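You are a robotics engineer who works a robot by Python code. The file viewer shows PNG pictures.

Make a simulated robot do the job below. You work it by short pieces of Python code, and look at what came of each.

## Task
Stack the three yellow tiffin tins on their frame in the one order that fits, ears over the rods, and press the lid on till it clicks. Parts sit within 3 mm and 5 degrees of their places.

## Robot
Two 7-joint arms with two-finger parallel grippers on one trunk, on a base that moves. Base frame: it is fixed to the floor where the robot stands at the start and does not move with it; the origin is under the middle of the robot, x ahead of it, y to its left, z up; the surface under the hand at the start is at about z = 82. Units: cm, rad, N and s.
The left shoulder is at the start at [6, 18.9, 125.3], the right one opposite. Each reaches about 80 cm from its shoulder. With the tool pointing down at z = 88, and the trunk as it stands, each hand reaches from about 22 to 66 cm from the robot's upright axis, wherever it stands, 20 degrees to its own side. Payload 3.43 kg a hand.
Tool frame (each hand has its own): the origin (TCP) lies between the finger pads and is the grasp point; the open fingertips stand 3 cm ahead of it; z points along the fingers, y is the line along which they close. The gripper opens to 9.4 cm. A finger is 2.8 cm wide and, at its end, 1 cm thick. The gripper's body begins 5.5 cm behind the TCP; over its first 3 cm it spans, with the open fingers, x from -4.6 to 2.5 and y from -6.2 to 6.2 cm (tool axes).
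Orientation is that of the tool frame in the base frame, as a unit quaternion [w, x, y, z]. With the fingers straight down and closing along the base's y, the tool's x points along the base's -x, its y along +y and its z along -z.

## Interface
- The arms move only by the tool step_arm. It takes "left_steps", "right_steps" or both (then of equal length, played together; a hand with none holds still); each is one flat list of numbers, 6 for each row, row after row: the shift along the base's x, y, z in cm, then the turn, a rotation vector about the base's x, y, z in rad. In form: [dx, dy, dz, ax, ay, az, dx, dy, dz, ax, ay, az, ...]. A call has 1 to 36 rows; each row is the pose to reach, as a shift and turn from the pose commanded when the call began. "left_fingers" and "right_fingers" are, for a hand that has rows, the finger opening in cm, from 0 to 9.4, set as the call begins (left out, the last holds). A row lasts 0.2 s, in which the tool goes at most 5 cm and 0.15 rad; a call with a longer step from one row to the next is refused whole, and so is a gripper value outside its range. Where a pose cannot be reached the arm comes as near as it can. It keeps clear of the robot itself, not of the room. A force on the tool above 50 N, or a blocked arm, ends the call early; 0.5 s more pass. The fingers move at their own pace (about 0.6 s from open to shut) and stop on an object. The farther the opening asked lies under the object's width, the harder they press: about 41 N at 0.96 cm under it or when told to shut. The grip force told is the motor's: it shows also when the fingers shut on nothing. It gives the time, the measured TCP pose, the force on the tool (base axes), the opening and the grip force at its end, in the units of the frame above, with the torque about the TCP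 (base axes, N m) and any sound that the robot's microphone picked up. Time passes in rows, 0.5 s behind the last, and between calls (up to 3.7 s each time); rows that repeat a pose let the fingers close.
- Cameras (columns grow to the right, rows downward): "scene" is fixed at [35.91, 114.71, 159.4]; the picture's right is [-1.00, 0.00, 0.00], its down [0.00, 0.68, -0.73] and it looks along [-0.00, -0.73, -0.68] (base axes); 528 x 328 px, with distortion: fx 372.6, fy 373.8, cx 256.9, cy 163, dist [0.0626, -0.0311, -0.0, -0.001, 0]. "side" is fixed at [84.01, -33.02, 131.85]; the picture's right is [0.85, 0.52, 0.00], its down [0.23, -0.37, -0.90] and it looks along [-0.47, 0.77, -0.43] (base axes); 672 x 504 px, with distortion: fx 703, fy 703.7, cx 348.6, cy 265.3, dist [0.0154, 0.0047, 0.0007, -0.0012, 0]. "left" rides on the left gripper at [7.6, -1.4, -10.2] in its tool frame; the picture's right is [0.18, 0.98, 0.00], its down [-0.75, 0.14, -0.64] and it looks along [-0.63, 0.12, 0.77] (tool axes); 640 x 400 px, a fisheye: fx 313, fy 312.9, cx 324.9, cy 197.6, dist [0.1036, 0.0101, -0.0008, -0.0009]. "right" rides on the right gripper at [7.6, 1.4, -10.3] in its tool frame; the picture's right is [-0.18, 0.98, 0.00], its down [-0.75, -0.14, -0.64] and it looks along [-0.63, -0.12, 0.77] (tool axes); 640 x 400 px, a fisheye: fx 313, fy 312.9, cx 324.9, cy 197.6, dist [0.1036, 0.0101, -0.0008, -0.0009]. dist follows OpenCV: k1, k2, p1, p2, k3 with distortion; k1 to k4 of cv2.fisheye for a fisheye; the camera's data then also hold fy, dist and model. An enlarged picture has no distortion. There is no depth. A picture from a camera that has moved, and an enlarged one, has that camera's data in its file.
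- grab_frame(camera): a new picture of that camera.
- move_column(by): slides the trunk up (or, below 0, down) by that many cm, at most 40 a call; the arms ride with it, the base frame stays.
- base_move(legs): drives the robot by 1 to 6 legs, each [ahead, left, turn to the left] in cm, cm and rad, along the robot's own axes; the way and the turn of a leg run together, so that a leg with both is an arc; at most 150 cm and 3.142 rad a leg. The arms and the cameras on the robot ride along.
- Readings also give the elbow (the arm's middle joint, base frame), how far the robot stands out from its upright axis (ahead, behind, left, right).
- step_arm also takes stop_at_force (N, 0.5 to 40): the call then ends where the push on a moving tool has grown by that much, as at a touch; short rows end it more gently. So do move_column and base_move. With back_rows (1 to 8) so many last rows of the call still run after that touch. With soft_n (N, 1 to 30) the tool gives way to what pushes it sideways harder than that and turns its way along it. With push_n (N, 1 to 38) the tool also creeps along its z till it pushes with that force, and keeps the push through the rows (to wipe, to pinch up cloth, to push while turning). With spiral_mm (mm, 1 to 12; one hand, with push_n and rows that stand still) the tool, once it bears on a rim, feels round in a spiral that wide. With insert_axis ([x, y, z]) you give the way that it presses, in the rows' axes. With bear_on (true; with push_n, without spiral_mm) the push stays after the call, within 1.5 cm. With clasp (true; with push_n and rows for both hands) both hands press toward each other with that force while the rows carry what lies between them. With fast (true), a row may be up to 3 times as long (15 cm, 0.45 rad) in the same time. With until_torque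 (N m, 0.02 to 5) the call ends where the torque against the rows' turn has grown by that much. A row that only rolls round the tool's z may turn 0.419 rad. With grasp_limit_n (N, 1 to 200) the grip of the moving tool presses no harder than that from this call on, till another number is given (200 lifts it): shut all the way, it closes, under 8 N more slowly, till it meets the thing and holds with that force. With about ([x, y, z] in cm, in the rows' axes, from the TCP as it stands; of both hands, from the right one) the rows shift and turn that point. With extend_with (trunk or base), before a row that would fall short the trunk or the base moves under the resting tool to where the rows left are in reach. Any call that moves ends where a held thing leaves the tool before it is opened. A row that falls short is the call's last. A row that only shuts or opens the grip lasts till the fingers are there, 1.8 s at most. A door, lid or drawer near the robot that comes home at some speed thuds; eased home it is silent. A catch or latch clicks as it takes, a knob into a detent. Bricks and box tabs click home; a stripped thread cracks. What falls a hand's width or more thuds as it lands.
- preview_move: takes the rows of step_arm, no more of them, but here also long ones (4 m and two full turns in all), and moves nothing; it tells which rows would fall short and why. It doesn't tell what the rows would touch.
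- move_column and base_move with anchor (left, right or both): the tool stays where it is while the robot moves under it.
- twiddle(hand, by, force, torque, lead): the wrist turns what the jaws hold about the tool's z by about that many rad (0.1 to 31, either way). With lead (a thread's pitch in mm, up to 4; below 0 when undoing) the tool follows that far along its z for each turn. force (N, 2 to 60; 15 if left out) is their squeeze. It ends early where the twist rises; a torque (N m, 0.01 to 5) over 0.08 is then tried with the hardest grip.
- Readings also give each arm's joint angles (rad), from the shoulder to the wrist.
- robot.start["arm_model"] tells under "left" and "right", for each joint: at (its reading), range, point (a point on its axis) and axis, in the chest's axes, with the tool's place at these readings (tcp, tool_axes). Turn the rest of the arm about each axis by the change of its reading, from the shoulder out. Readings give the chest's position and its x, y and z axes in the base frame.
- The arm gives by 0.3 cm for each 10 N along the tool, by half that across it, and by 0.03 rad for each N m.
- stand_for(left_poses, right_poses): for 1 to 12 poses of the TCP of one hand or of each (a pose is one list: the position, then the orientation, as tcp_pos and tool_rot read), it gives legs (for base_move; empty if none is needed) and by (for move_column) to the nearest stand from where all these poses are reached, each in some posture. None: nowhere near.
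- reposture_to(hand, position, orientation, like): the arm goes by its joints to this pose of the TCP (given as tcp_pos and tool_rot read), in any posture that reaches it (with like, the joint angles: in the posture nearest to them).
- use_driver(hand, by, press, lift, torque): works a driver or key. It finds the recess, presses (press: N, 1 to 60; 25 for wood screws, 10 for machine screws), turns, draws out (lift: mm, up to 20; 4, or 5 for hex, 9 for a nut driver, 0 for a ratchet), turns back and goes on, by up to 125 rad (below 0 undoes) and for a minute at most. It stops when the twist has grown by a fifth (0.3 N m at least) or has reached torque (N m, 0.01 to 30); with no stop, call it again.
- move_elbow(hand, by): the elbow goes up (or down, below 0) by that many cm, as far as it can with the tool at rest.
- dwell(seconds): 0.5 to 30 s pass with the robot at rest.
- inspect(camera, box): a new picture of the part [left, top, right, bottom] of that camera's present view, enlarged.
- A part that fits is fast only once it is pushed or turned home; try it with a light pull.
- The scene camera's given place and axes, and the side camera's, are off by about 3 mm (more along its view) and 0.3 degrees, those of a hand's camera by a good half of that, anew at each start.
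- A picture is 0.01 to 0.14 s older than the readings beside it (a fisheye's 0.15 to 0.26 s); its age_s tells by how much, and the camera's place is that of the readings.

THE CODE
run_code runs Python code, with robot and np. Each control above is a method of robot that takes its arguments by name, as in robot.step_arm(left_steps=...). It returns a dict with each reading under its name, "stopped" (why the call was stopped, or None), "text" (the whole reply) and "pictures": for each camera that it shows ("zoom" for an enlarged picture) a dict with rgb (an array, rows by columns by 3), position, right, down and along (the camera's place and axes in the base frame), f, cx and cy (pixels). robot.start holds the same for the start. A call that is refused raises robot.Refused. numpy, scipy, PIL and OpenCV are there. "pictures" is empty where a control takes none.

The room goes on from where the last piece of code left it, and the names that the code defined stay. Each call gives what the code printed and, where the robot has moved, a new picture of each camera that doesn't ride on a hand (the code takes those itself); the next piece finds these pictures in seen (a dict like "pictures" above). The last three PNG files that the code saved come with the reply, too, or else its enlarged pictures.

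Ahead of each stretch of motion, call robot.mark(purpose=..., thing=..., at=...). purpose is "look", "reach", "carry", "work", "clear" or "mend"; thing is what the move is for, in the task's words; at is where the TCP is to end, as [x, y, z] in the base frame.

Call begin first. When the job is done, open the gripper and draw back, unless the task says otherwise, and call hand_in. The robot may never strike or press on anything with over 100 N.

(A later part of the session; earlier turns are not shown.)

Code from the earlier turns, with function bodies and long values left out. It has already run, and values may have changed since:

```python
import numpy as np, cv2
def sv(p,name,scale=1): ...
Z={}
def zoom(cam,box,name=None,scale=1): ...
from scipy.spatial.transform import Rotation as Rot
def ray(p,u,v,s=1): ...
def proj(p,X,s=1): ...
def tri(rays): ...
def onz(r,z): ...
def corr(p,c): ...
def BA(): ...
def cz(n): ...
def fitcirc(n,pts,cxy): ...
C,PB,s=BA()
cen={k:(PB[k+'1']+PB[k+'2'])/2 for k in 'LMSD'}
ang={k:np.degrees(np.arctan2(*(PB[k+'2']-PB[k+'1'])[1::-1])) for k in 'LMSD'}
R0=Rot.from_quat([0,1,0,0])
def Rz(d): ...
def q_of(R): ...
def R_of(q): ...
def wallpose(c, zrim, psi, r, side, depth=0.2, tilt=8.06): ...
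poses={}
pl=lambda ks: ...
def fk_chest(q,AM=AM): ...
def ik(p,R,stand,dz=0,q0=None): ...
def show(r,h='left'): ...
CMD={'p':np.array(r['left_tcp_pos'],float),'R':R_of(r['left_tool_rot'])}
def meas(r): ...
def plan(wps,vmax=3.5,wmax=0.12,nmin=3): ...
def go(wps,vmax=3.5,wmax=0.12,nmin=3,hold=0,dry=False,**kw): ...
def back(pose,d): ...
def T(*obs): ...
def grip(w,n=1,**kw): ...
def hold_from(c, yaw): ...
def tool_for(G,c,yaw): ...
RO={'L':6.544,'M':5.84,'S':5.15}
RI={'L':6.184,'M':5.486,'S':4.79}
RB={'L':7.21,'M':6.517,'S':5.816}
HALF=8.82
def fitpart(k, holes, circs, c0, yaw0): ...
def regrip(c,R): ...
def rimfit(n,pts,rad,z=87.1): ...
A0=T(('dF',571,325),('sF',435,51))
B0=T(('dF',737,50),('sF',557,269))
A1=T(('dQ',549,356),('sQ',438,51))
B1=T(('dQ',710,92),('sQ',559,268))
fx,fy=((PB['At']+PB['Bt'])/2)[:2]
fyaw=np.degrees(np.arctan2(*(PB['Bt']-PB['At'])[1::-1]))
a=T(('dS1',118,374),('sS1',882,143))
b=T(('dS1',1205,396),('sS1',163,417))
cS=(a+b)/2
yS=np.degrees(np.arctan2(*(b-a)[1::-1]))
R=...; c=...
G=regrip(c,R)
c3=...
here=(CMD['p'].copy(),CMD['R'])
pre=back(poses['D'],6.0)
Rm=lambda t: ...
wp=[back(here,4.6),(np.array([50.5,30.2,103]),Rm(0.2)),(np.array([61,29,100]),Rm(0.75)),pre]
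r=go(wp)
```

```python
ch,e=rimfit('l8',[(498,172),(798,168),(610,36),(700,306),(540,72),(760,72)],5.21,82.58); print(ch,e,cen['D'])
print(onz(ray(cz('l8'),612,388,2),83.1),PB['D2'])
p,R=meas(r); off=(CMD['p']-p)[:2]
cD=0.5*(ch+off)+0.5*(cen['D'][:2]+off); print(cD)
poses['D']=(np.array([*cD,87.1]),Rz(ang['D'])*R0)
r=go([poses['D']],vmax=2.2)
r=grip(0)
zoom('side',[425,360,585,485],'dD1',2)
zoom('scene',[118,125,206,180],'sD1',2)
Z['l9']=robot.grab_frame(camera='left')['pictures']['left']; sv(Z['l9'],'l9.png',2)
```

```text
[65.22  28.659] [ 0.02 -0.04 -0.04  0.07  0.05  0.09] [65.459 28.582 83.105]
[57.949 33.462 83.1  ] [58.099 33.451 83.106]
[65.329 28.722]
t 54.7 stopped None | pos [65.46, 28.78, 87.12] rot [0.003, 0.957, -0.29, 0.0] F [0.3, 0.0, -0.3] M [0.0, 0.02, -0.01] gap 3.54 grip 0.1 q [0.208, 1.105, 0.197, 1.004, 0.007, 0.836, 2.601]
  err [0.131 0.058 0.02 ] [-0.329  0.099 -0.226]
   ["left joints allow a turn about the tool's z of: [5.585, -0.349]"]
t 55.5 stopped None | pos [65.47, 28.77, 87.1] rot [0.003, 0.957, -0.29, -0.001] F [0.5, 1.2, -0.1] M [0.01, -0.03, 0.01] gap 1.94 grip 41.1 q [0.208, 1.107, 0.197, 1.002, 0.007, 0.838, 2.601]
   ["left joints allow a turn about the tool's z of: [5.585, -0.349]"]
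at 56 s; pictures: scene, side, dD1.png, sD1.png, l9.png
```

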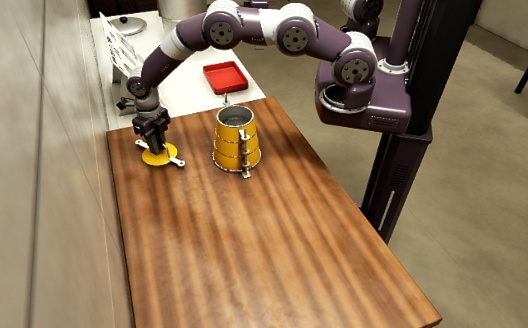

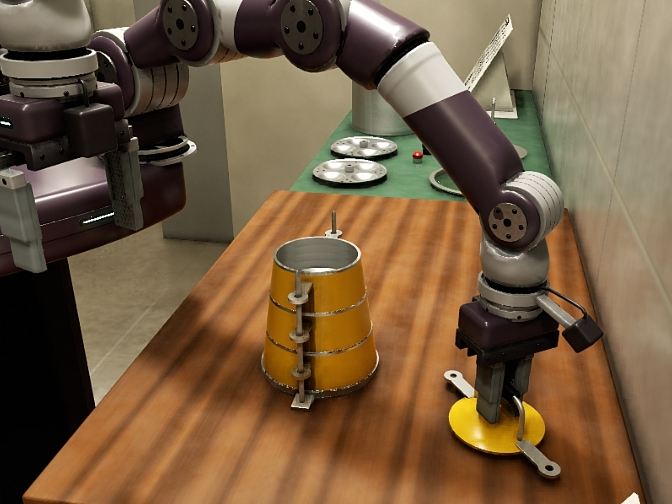

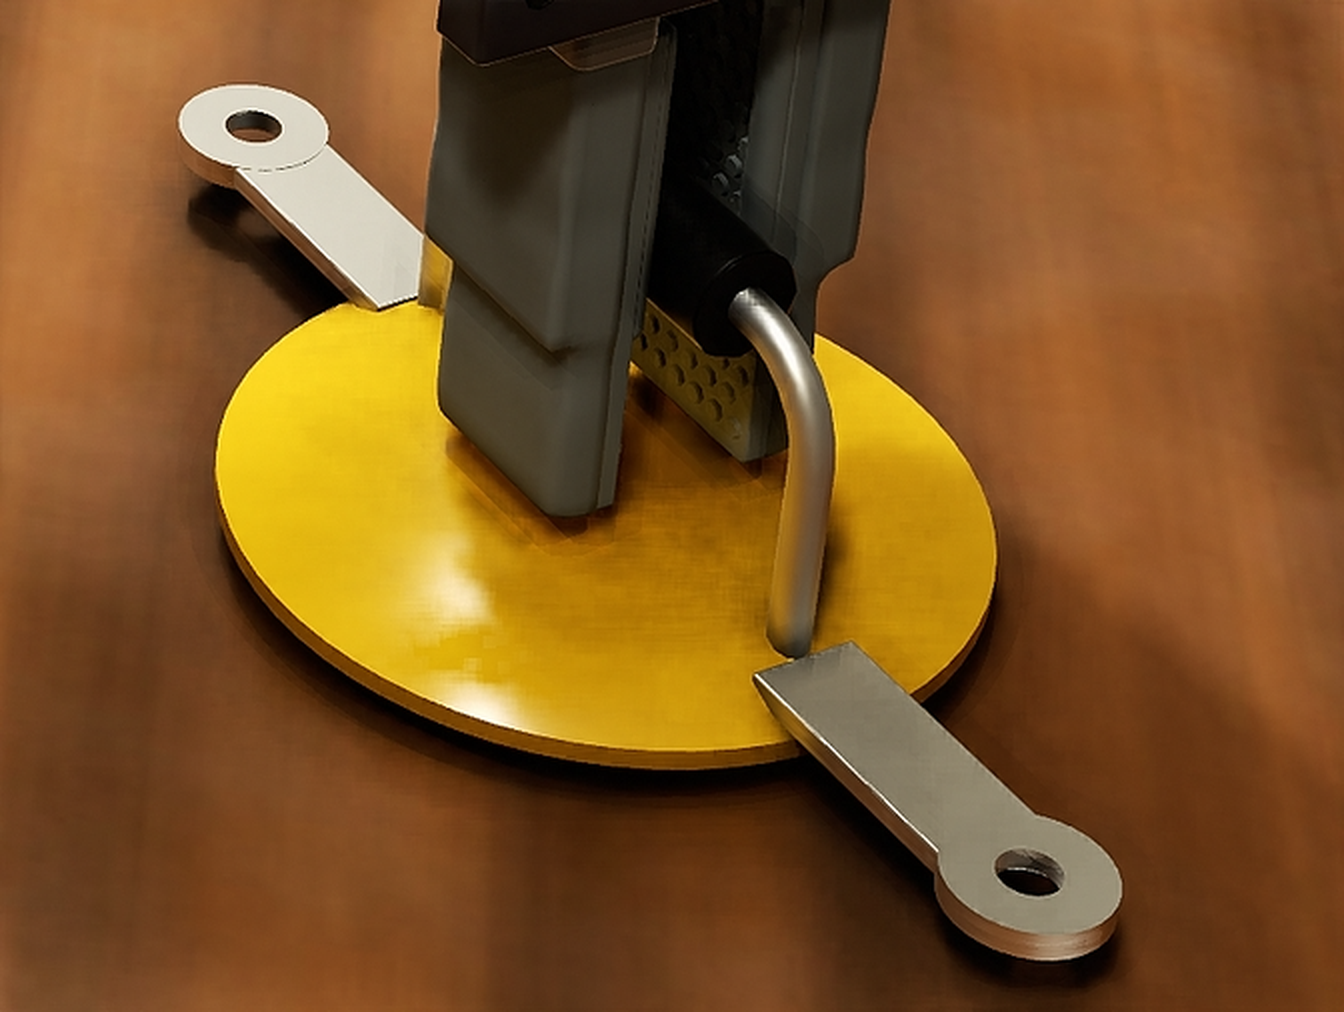

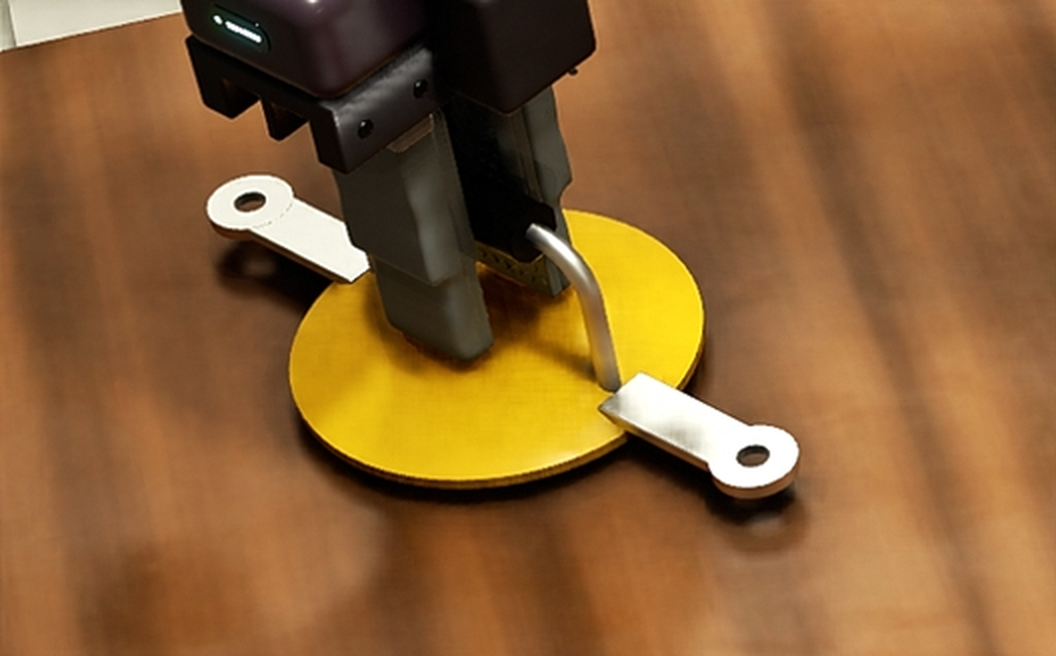

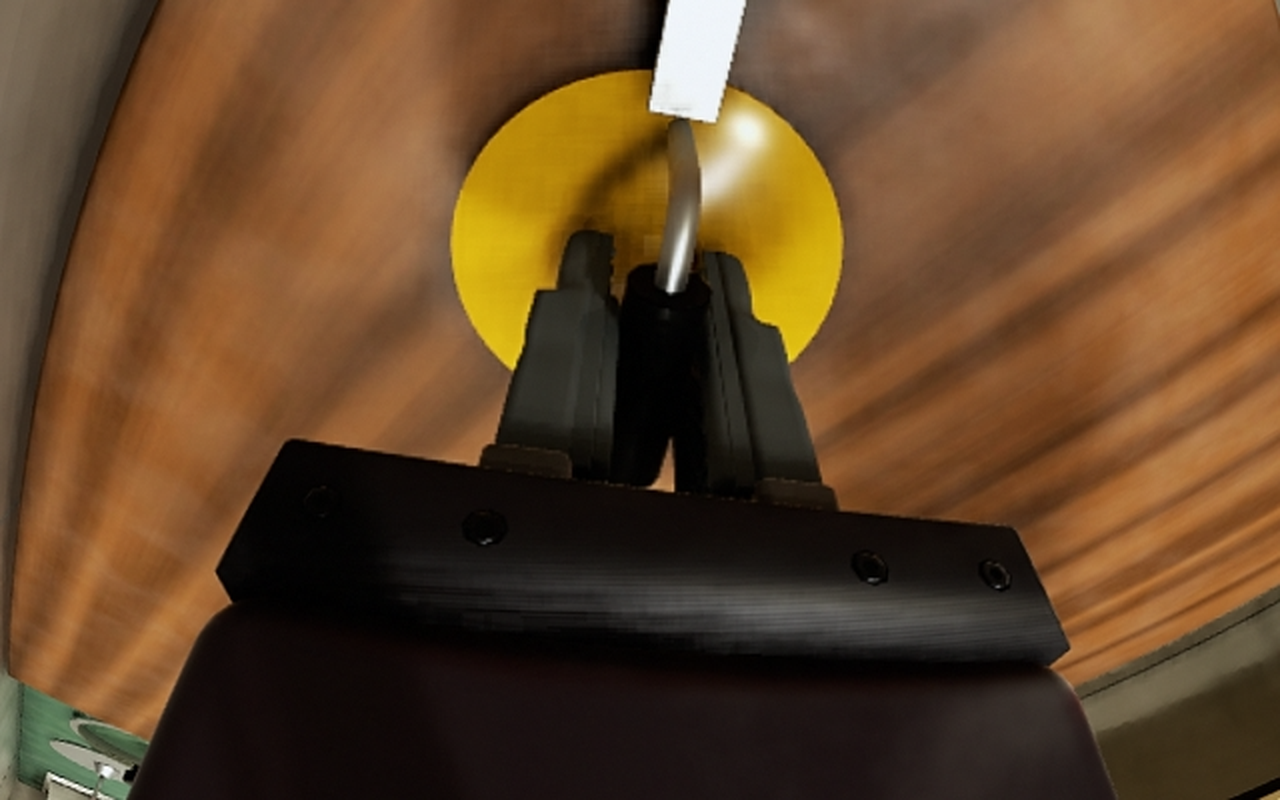

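```python
a=T(('dD1',1029,872),('sD1',250,201)); b=T(('dD1',253,125),('sD1',754,455))
cD=(a+b)/2; yD=np.degrees(np.arctan2(*(b-a)[1::-1])); print(cD,yD)
p,R=meas(r); G=hold_from(cD-(p-CMD['p'])*[1,1,0],yD); print(G[0])
wp=[tool_for(G,*w) for w in [([65.2,28.7,88],yD-2),([61.5,28.8,97.5],yD-14),([54,29,102.6],yD-26),([fx,fy,102.2],fyaw),([fx,fy,100.5],fyaw)]]
print(go(wp,dry=True))
robot.mark(purpose='carry',thing='lid',at=[float(v) for v in tool_for(G,[fx,fy,97.95],fyaw)[0]])
r=go(wp)
zoom('side',[245,180,395,300],'dP',2)
zoom('scene',[190,75,290,150],'sP',2)
```

```text
[72.907 23.787 83.17 ] [0.006 0.006]
[58.222 33.617 83.148] [0.011 0.011]
[65.565 28.702 83.159] 146.20493597923317
[ 0.116 -0.004  3.941]
14 every row is in reach
[[ 65.316  28.732  88.169   0.      0.     -0.004]
 [ 65.223  28.753  90.279   0.      0.     -0.019]
 [ 64.914  28.786  93.381   0.      0.     -0.053]
 [ 64.004  28.819  96.556   0.      0.     -0.114]
 [ 62.633  28.855  99.523   0.      0.     -0.188]
 [ 61.025  28.901 101.963   0.      0.     -0.261]
 [ 58.697  28.978 104.332   0.      0.     -0.337]
 [ 55.821  29.062 106.135   0.      0.     -0.412]
 [ 52.814  29.12  106.539   0.      0.     -0.475]
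 [ 48.864  29.167 106.507   0.      0.     -0.538]
 [ 44.871  29.207 106.419   0.      0.     -0.595]
 [ 42.26   29.231 106.251   0.      0.     -0.629]
 [ 41.916  29.234 105.737   0.      0.     -0.633]
 [ 41.916  29.234 104.441   0.      0.     -0.633]]
t 58.8 stopped None | pos [42.06, 29.15, 104.33] rot [0.005, 0.821, -0.572, -0.002] F [0.5, 1.0, -1.6] M [0.0, -0.03, 0.01] gap 1.94 grip 41.1 q [0.187, 0.028, 0.422, 2.044, 0.007, 0.656, 1.993]
  err [ 0.144 -0.084 -0.111] [-0.339  0.515  0.057]
   ["left joints allow a turn about the tool's z of: [4.887, -0.873]"]
at 59 s; pictures: scene, side, dP.png, sP.png
```

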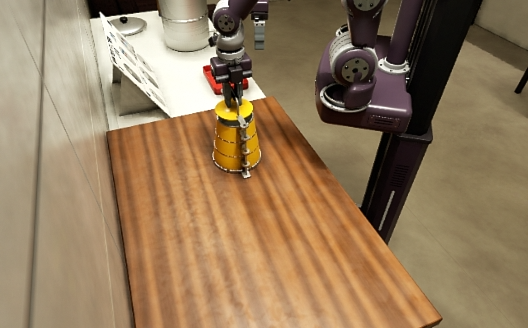

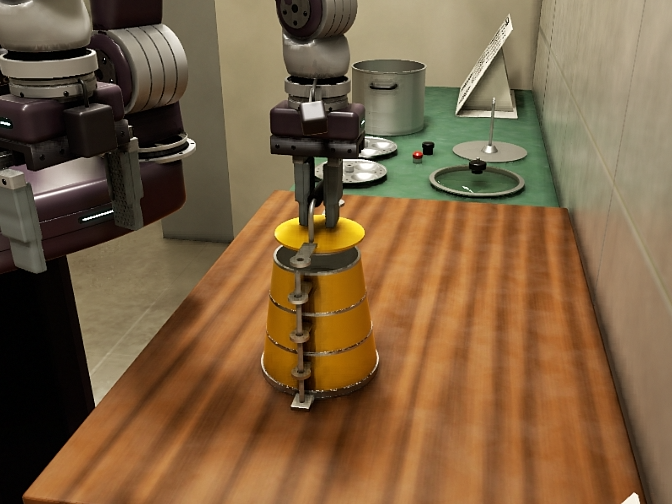

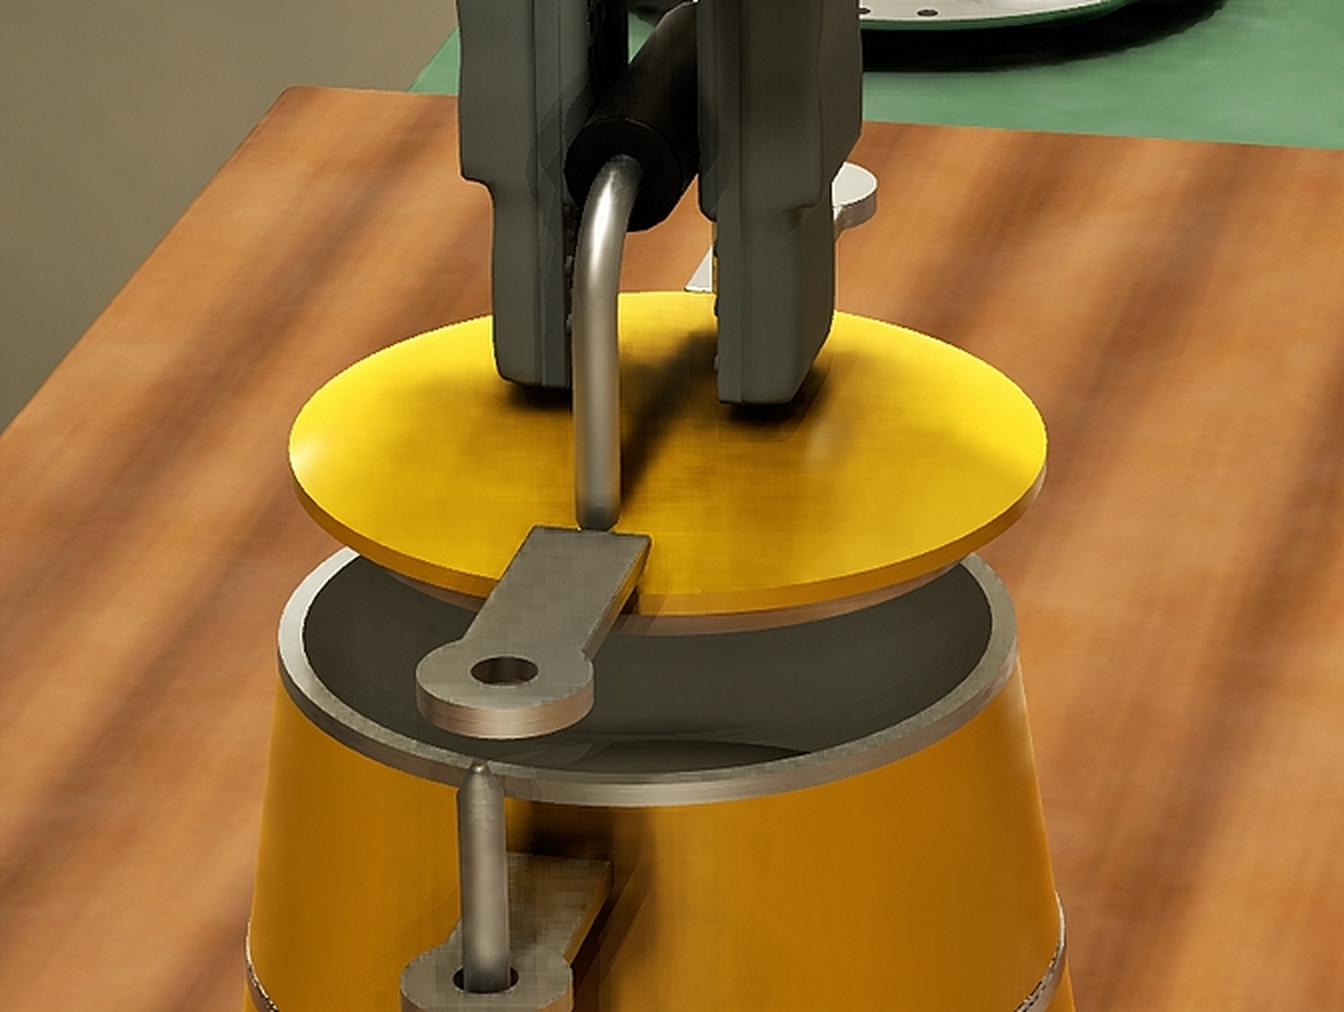

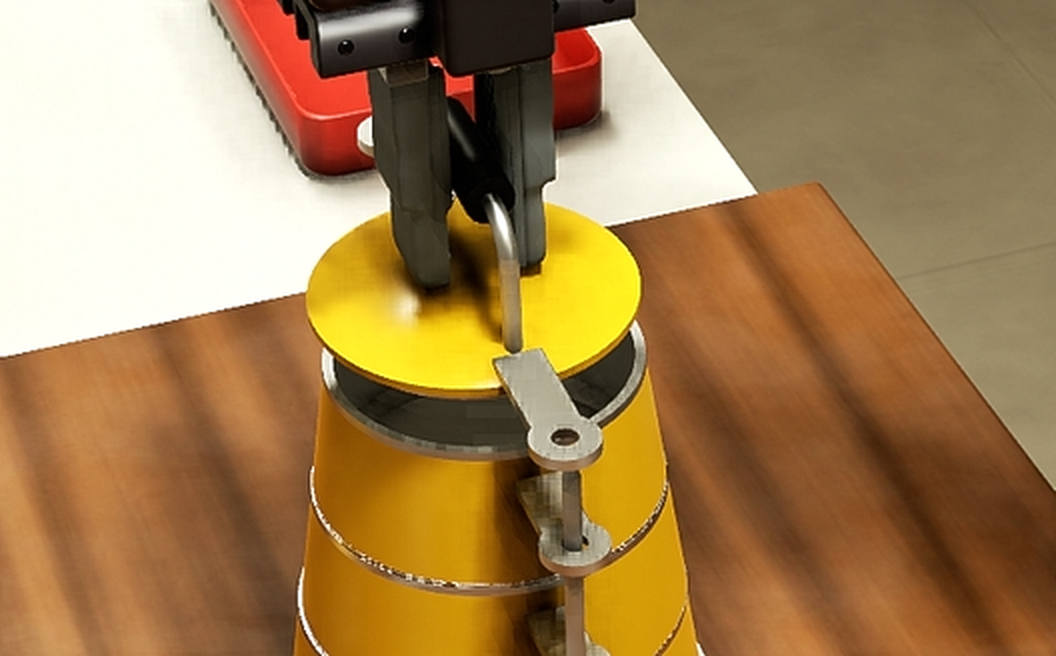

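```python
c,R=fitpart('D',[('dP',504,670,-1),('sP',565,437,1)],
 [('dP',5.21,-0.52,[(289,445),(1047,437),(680,291),(690,594),(400,341),(950,343)]),
  ('sP',5.21,-0.52,[(306,300),(641,285),(450,387),(580,213)]),
  ],[fx,fy,100.5],110)
th=np.linspace(0,2*np.pi,200)
for sg,n in((1,'dP'),(-1,'sP')):
    uv=proj(cz(n),c+R.apply(np.stack([sg*HALF+1.12*np.cos(th),1.12*np.sin(th),0*th],1)),2); print(n,uv[:,0].min(),uv[:,0].max())
uv=proj(cz('dP'),c+R.apply(np.stack([-HALF+1.12*np.cos(th),1.12*np.sin(th),0*th],1)),2); print(uv[:,0].min(),uv[:,0].max())
print('seen: far ear right edge 878 (side), left edge 357 (scene); near ear 416..593')
print('tip A',proj(cz('dP'),PB['At'],2),'seen (479,763)')
```

```text
centre [ 42.133  29.454 100.37 ] tilt [-0.049  0.7  ] yaw 110.23 res [ 0.1  0.6 -0.6 -1.  -0.5  0.7  2.5  0.9 -1.8 -1.3 -0.6  0.9 -1.6  1.4 -0.   0.4]
A-rod [0.231 0.339 1.226] B-rod [0.131 0.323 1.28 ]
dP 728.9235400285919 877.7271715165746
sP 355.9004731644241 424.0609264096138
413.71085414050236 594.2997100385576
seen: far ear right edge 878 (side), left edge 357 (scene); near ear 416..593
tip A [[476.491 765.161]] seen (479,763)
at 59 s; pictures: none, as the robot has not moved
```

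```python
G=regrip(c,R)
wp=[tool_for(G,[fx,fy,99.9],fyaw),tool_for(G,[fx,fy,97.5],fyaw)]
r=go(wp,vmax=0.35,stop_at_force=4)
zoom('side',[245,205,395,325],'dP',2)
zoom('scene',[190,80,290,155],'sP',2)
```

```text
t 61.4 stopped stopped in row 11 (left hand): the force on the tool changed by as much as was asked; the commanded pose now lies on the row's line, as far along as the tool got | pos [41.91, 29.0, 102.05] rot [-0.001, 0.818, -0.576, 0.005] F [1.1, 0.1, -0.6] M [0.06, -0.09, 0.01] gap 1.94 grip 40.9 q [0.176, 0.044, 0.469, 2.066, 0.007, 0.55, 1.995]
  err [0. 0. 0.] [0. 0. 0.]
   ["left joints allow a turn about the tool's z of: [4.887, -0.873]", "stopped in row 11 (left hand): the force on the tool changed by as much as was asked; the commanded pose now lies on the row's line, as far along as the tool got"]
at 61 s; pictures: scene, side, dP.png, sP.png
```

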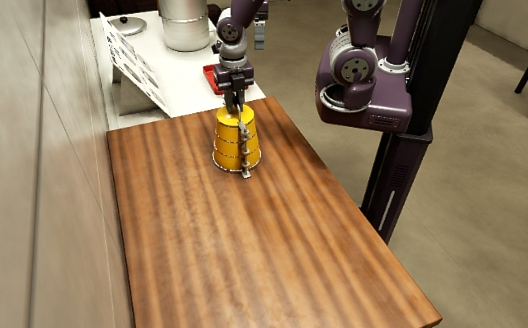

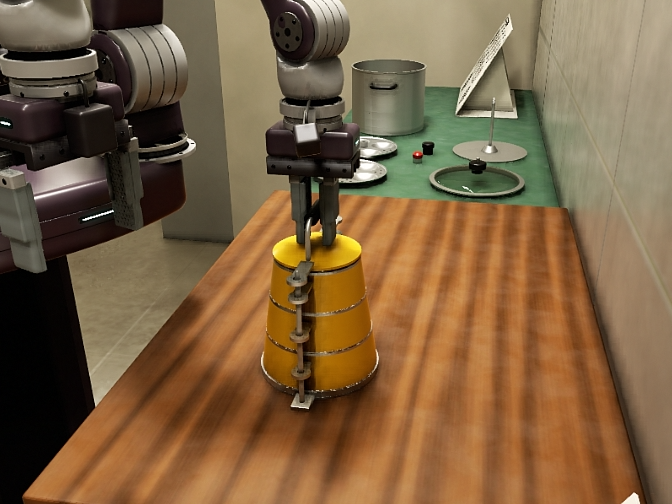

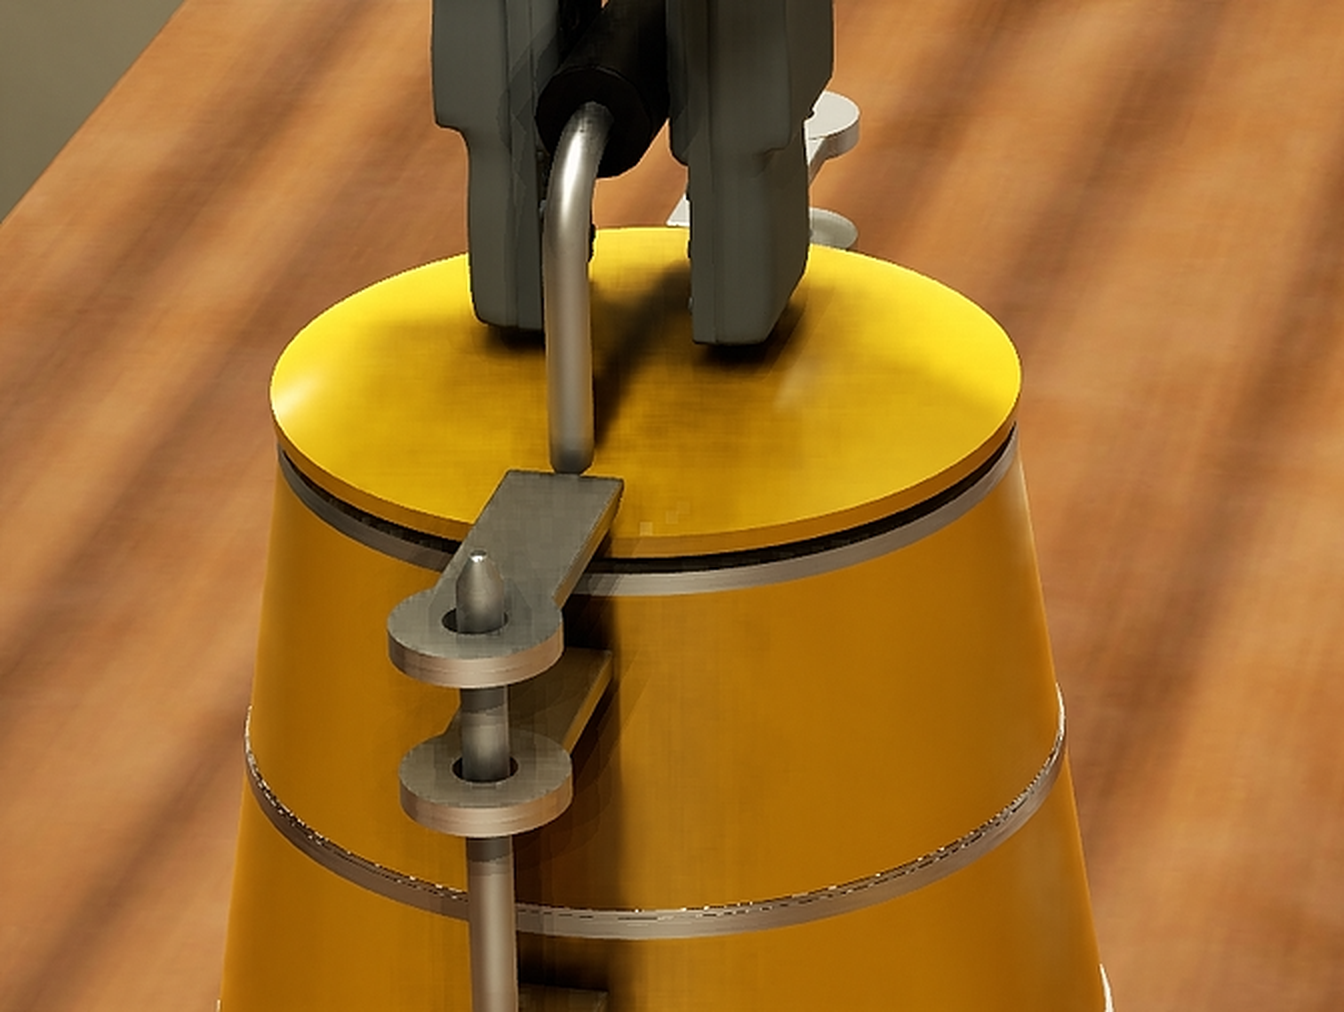

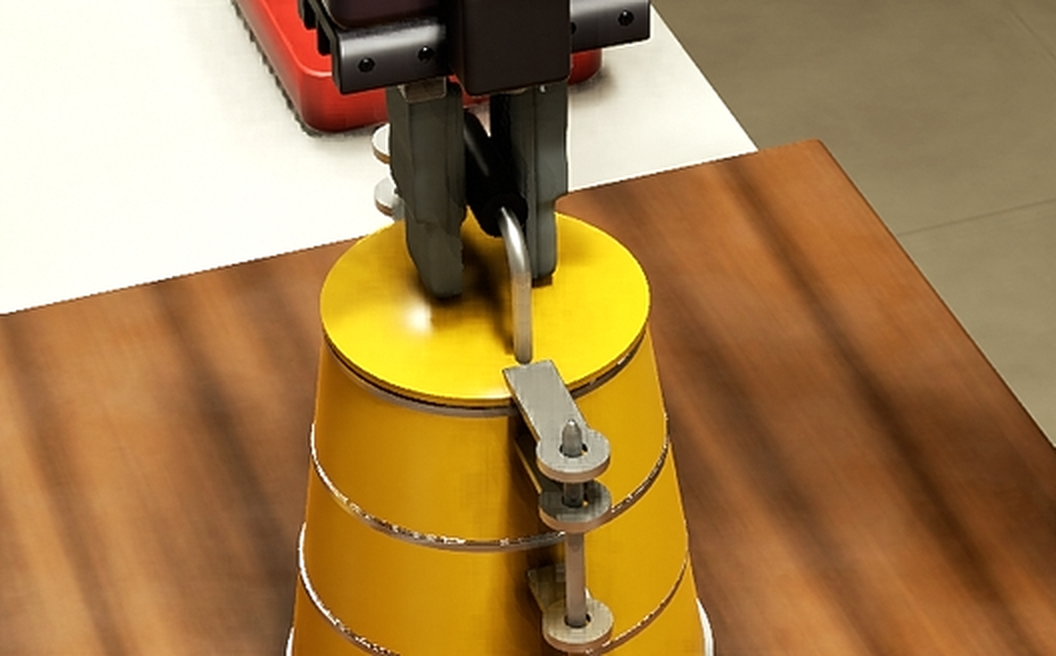

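```python
robot.mark(purpose='work',thing='lid',at=[41.9,29.0,101.8])
r=robot.step_arm(left_steps=[0.0]*6*7,push_n=25); print(r['text'])
zoom('side',[245,205,395,325],'dP',2)
zoom('scene',[190,80,290,155],'sP',2)
```

```text
time_s: 63.0
left_tcp_pos: [41.83, 28.98, 102.01]
left_tool_rot: [-0.003, 0.818, -0.575, 0.007]
left_contact_force: [1.5, 3.8, 22.6]
left_mean force: [1.96, 3.02, 18.92]
left_moment: [0.1, 0.1, 0.0]
left_finger_gap: 1.94
left_gripper_force: 40.9
left_joint angles: [0.175, 0.054, 0.473, 2.058, 0.002, 0.543, 2.0]
left_elbow: [24.13, 30.59, 143.81]
right_tcp_pos: [34.74, 3.03, 109.78]
right_tool_rot: [0.0, 0.001, 1.0, 0.001]
right_contact_force: [0.3, -0.1, 0.8]
right_mean force: [0.21, 0.12, 0.0]
right_moment: [-0.01, -0.02, 0.01]
right_finger_gap: 9.4
right_gripper_force: 0.1
right_joint angles: [-0.504, 0.187, 0.073, 2.042, 0.002, 0.84, 0.244]
right_elbow: [12.82, -2.3, 146.09]
left joints allow a turn about the tool's z of: [4.887, -0.873]
trunk travel left (down, up): [-72.9, 26.1]
robot x, y, heading: [1.79, 14.98, -0.261]
stands out: [42.9, 25.0, 28.8, 27.8]
chest position: [1.87, 14.87, 115.66]
chest axes: [[0.9661, -0.258, 0.0004], [0.258, 0.9661, -0.0002], [-0.0003, 0.0003, 1.0]]
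heard: snap
at 63 s; pictures: scene, side, dP.png, sP.png
```

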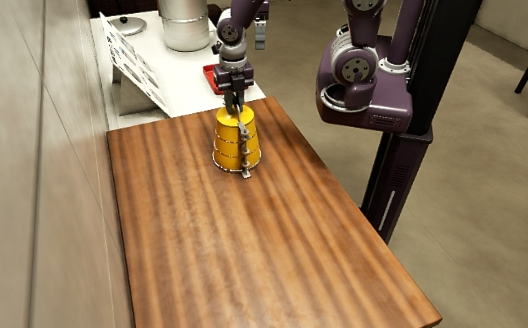

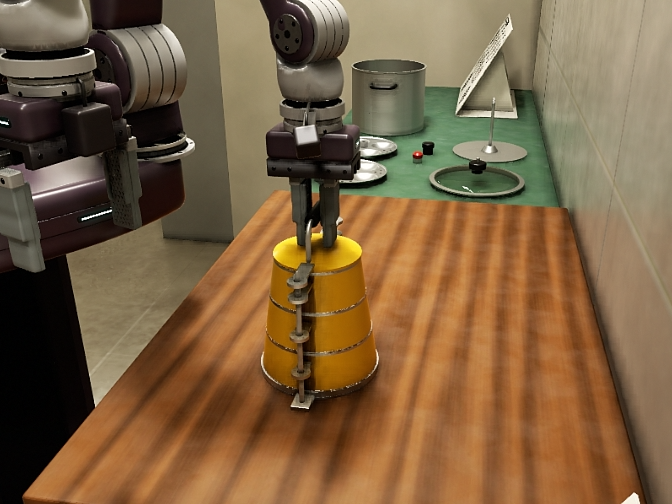

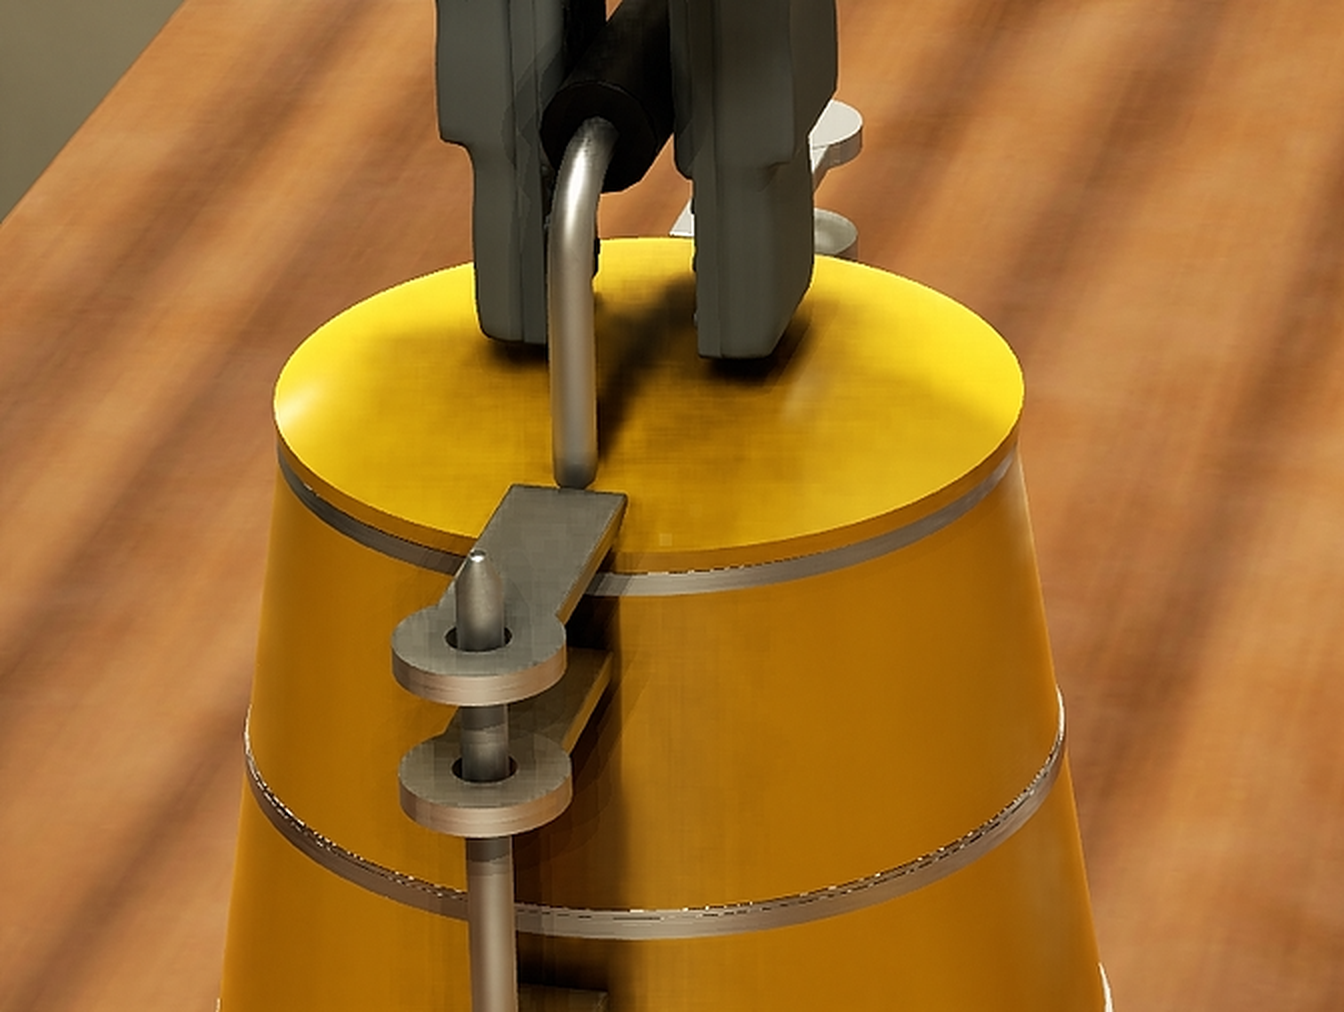

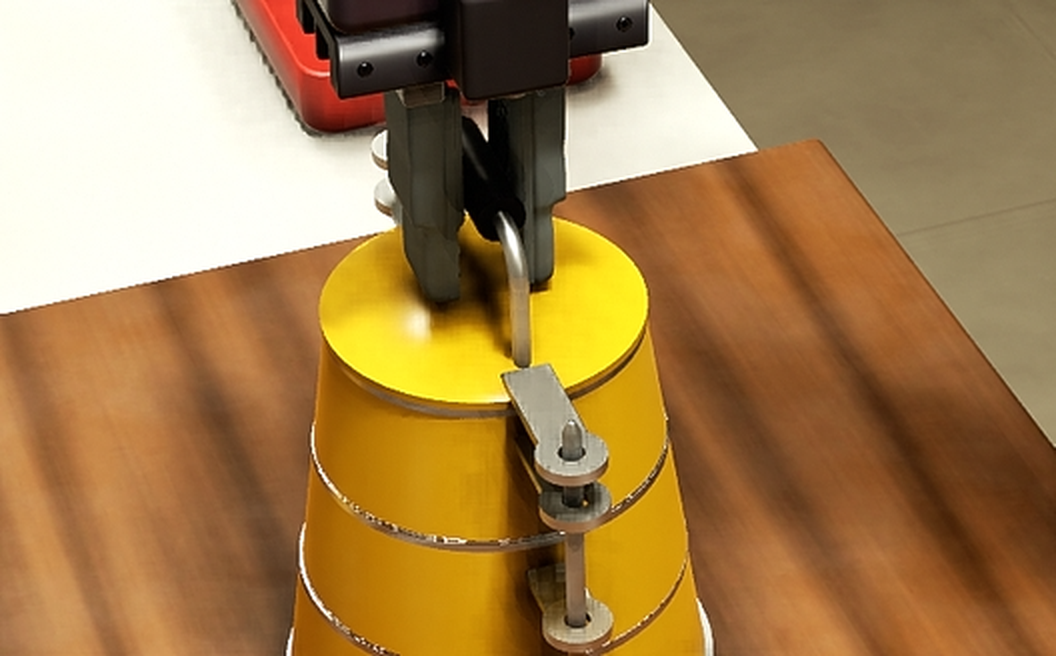

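```python
r=robot.dwell(seconds=0.5); show(r); print(r.get('left_mean force'))
```

```text
t 63.5 stopped None | pos [41.83, 28.98, 102.01] rot [-0.003, 0.818, -0.575, 0.007] F [1.8, 3.7, 22.7] M [0.1, 0.09, 0.02] gap 1.94 grip 40.8 q [0.175, 0.054, 0.473, 2.058, 0.002, 0.543, 2.0]
[1.5, 3.5, 22.93]
at 64 s; pictures: scene, side
```

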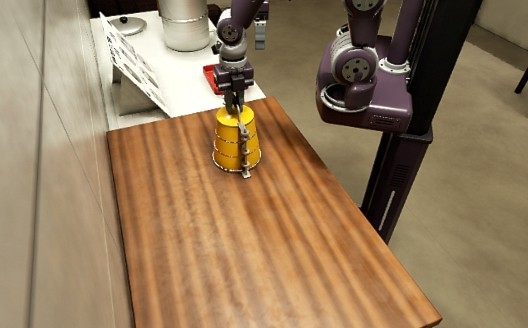

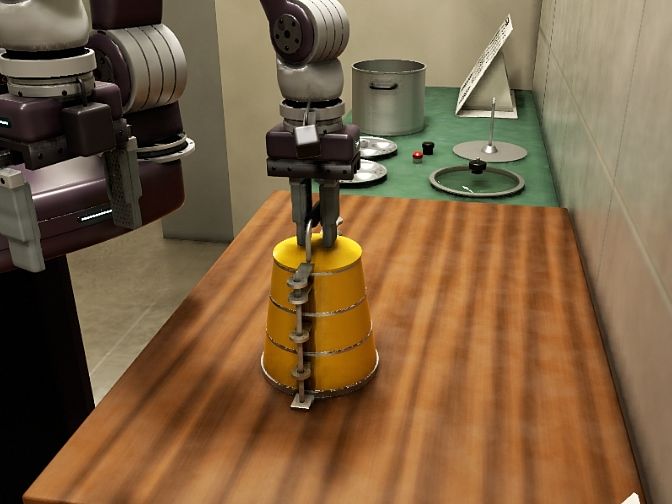

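```python
def up(d,n=3,**kw):
    rows=[[0,0,d*(i+1)/n,0,0,0] for i in range(n)]
    r=robot.step_arm(left_steps=[float(x) for x in np.ravel(rows)],**kw); show(r)
    print([l for l in r['text'].split('\n') if l.startswith(('heard','stopped','left_mean'))]); return r
robot.mark(purpose='work',thing='lid',at=[41.85,29.0,102.1])
r=up(0.5,2)
fz=r['left_contact_force'][2]
if fz>0:
    k=max((22.9-fz)/0.5,20); d=min(0.6,(fz+3)/k+0.08); print('stiffness',k,'more',d)
    r=up(d,2)
zoom('side',[240,205,410,420],'dP',2)
zoom('side',[245,205,395,325],'dP2',2)
```

```text
t 64.1 stopped None | pos [41.83, 28.98, 102.01] rot [-0.003, 0.818, -0.575, 0.007] F [4.4, 2.4, 10.7] M [0.1, 0.08, -0.01] gap 1.94 grip 41.0 q [0.173, 0.047, 0.473, 2.063, 0.002, 0.543, 2.002]
[]
stiffness 24.4 more 0.6
t 64.8 stopped None | pos [41.78, 28.96, 102.02] rot [-0.001, 0.819, -0.574, 0.006] F [1.1, 0.2, -6.3] M [0.01, -0.15, 0.0] gap 1.94 grip 40.5 q [0.173, 0.044, 0.473, 2.066, 0.002, 0.545, 2.002]
[]
at 65 s; pictures: scene, side, dP.png, dP2.png
```

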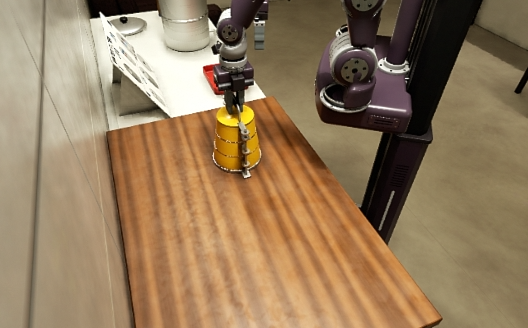

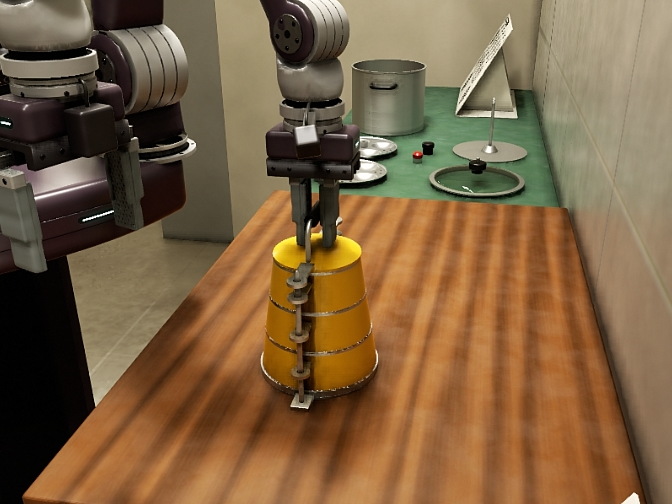

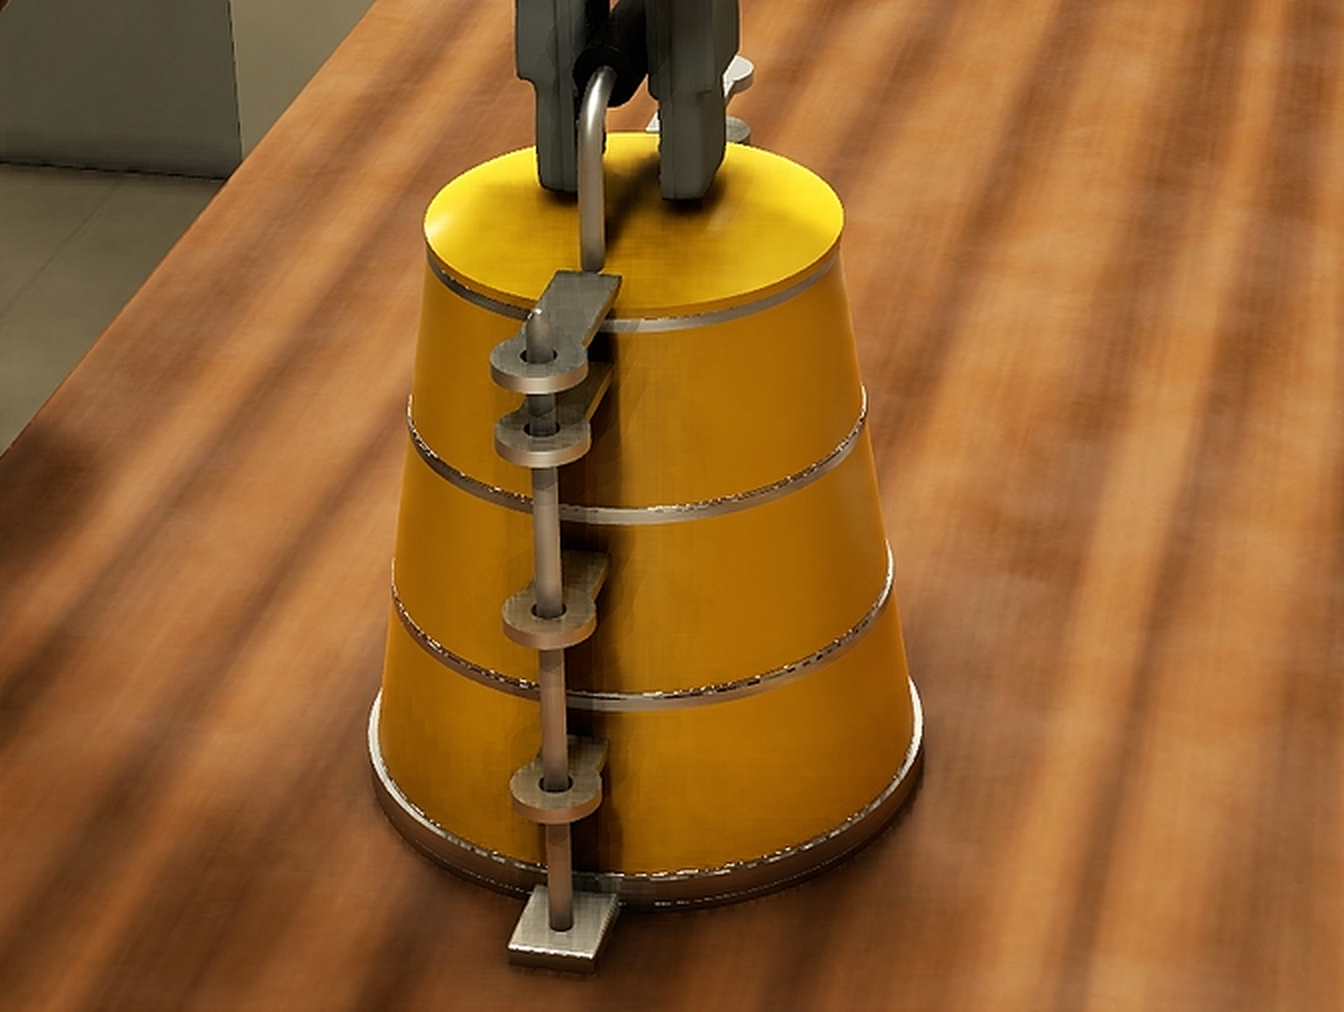

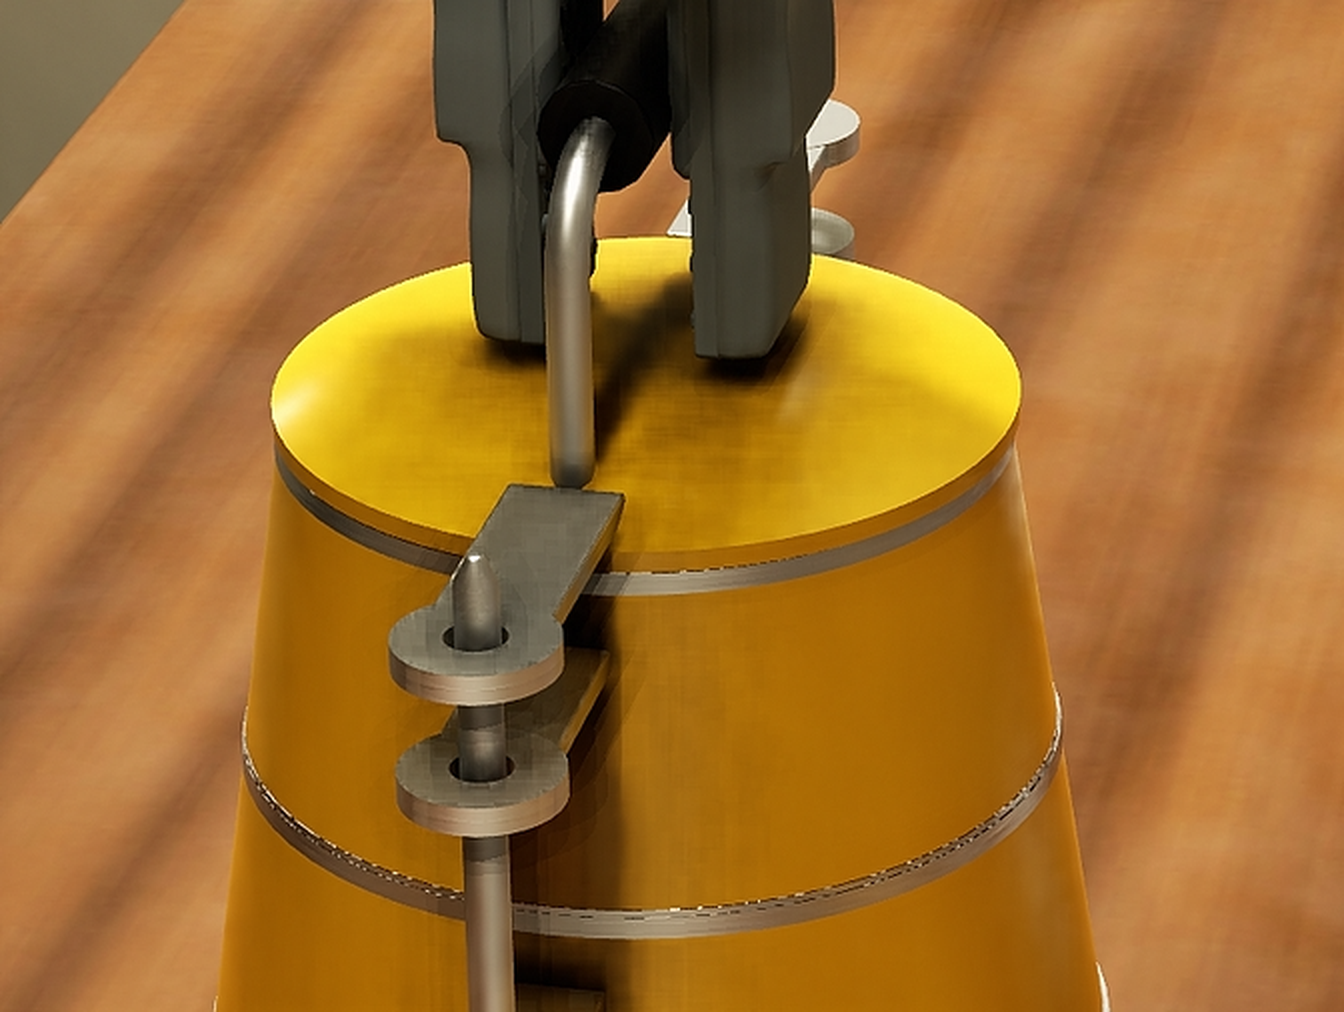

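```python
robot.mark(purpose='clear',thing='lid',at=[41.0,39.0,114.0])
r=grip(5.0)
CMD['p'],CMD['R']=meas(r)
p0,Rr=CMD['p'].copy(),CMD['R']
wp=[(p0+[0,0,6],Rr),(np.array([41.5,33,112]),Rr),(np.array([41,39,114]),Rr)]
print(go(wp,dry=True))
r=go(wp,left_fingers=9.4)
zoom('side',[235,175,410,420],'dE',2)
zoom('scene',[185,80,295,190],'sE',2)
zoom('right',[430,0,640,240],'rE',2)
```

```text
t 66.2 stopped None | pos [41.79, 29.03, 101.88] rot [-0.001, 0.818, -0.575, 0.006] F [0.5, -0.4, -0.7] M [0.01, -0.01, 0.01] gap 5.01 grip 0.1 q [0.175, 0.047, 0.471, 2.063, 0.003, 0.546, 1.997]
   ["left joints allow a turn about the tool's z of: [4.887, -0.873]"]
7 every row is in reach
[[ 41.79   29.03  103.227   0.      0.      0.   ]
 [ 41.79   29.03  105.719   0.      0.      0.   ]
 [ 41.768  29.335 108.91    0.      0.      0.   ]
 [ 41.557  32.24  111.553   0.      0.      0.   ]
 [ 41.31   35.362 113.114   0.      0.      0.   ]
 [ 41.11   37.728 113.811   0.      0.      0.   ]
 [ 41.     39.    114.      0.      0.      0.   ]]
t 68.1 stopped None | pos [40.73, 38.75, 114.04] rot [0.0, 0.818, -0.575, 0.006] F [0.1, 0.8, -0.5] M [-0.02, 0.03, -0.02] gap 9.41 grip 0.0 q [0.517, -0.051, 0.168, 2.053, 0.009, 0.962, 1.655]
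  err [-0.27 -0.25  0.04] [-0.094  0.066 -0.001]
   ["left joints allow a turn about the tool's z of: [4.538, -1.222]"]
at 68 s; pictures: scene, side, dE.png, sE.png, rE.png
```

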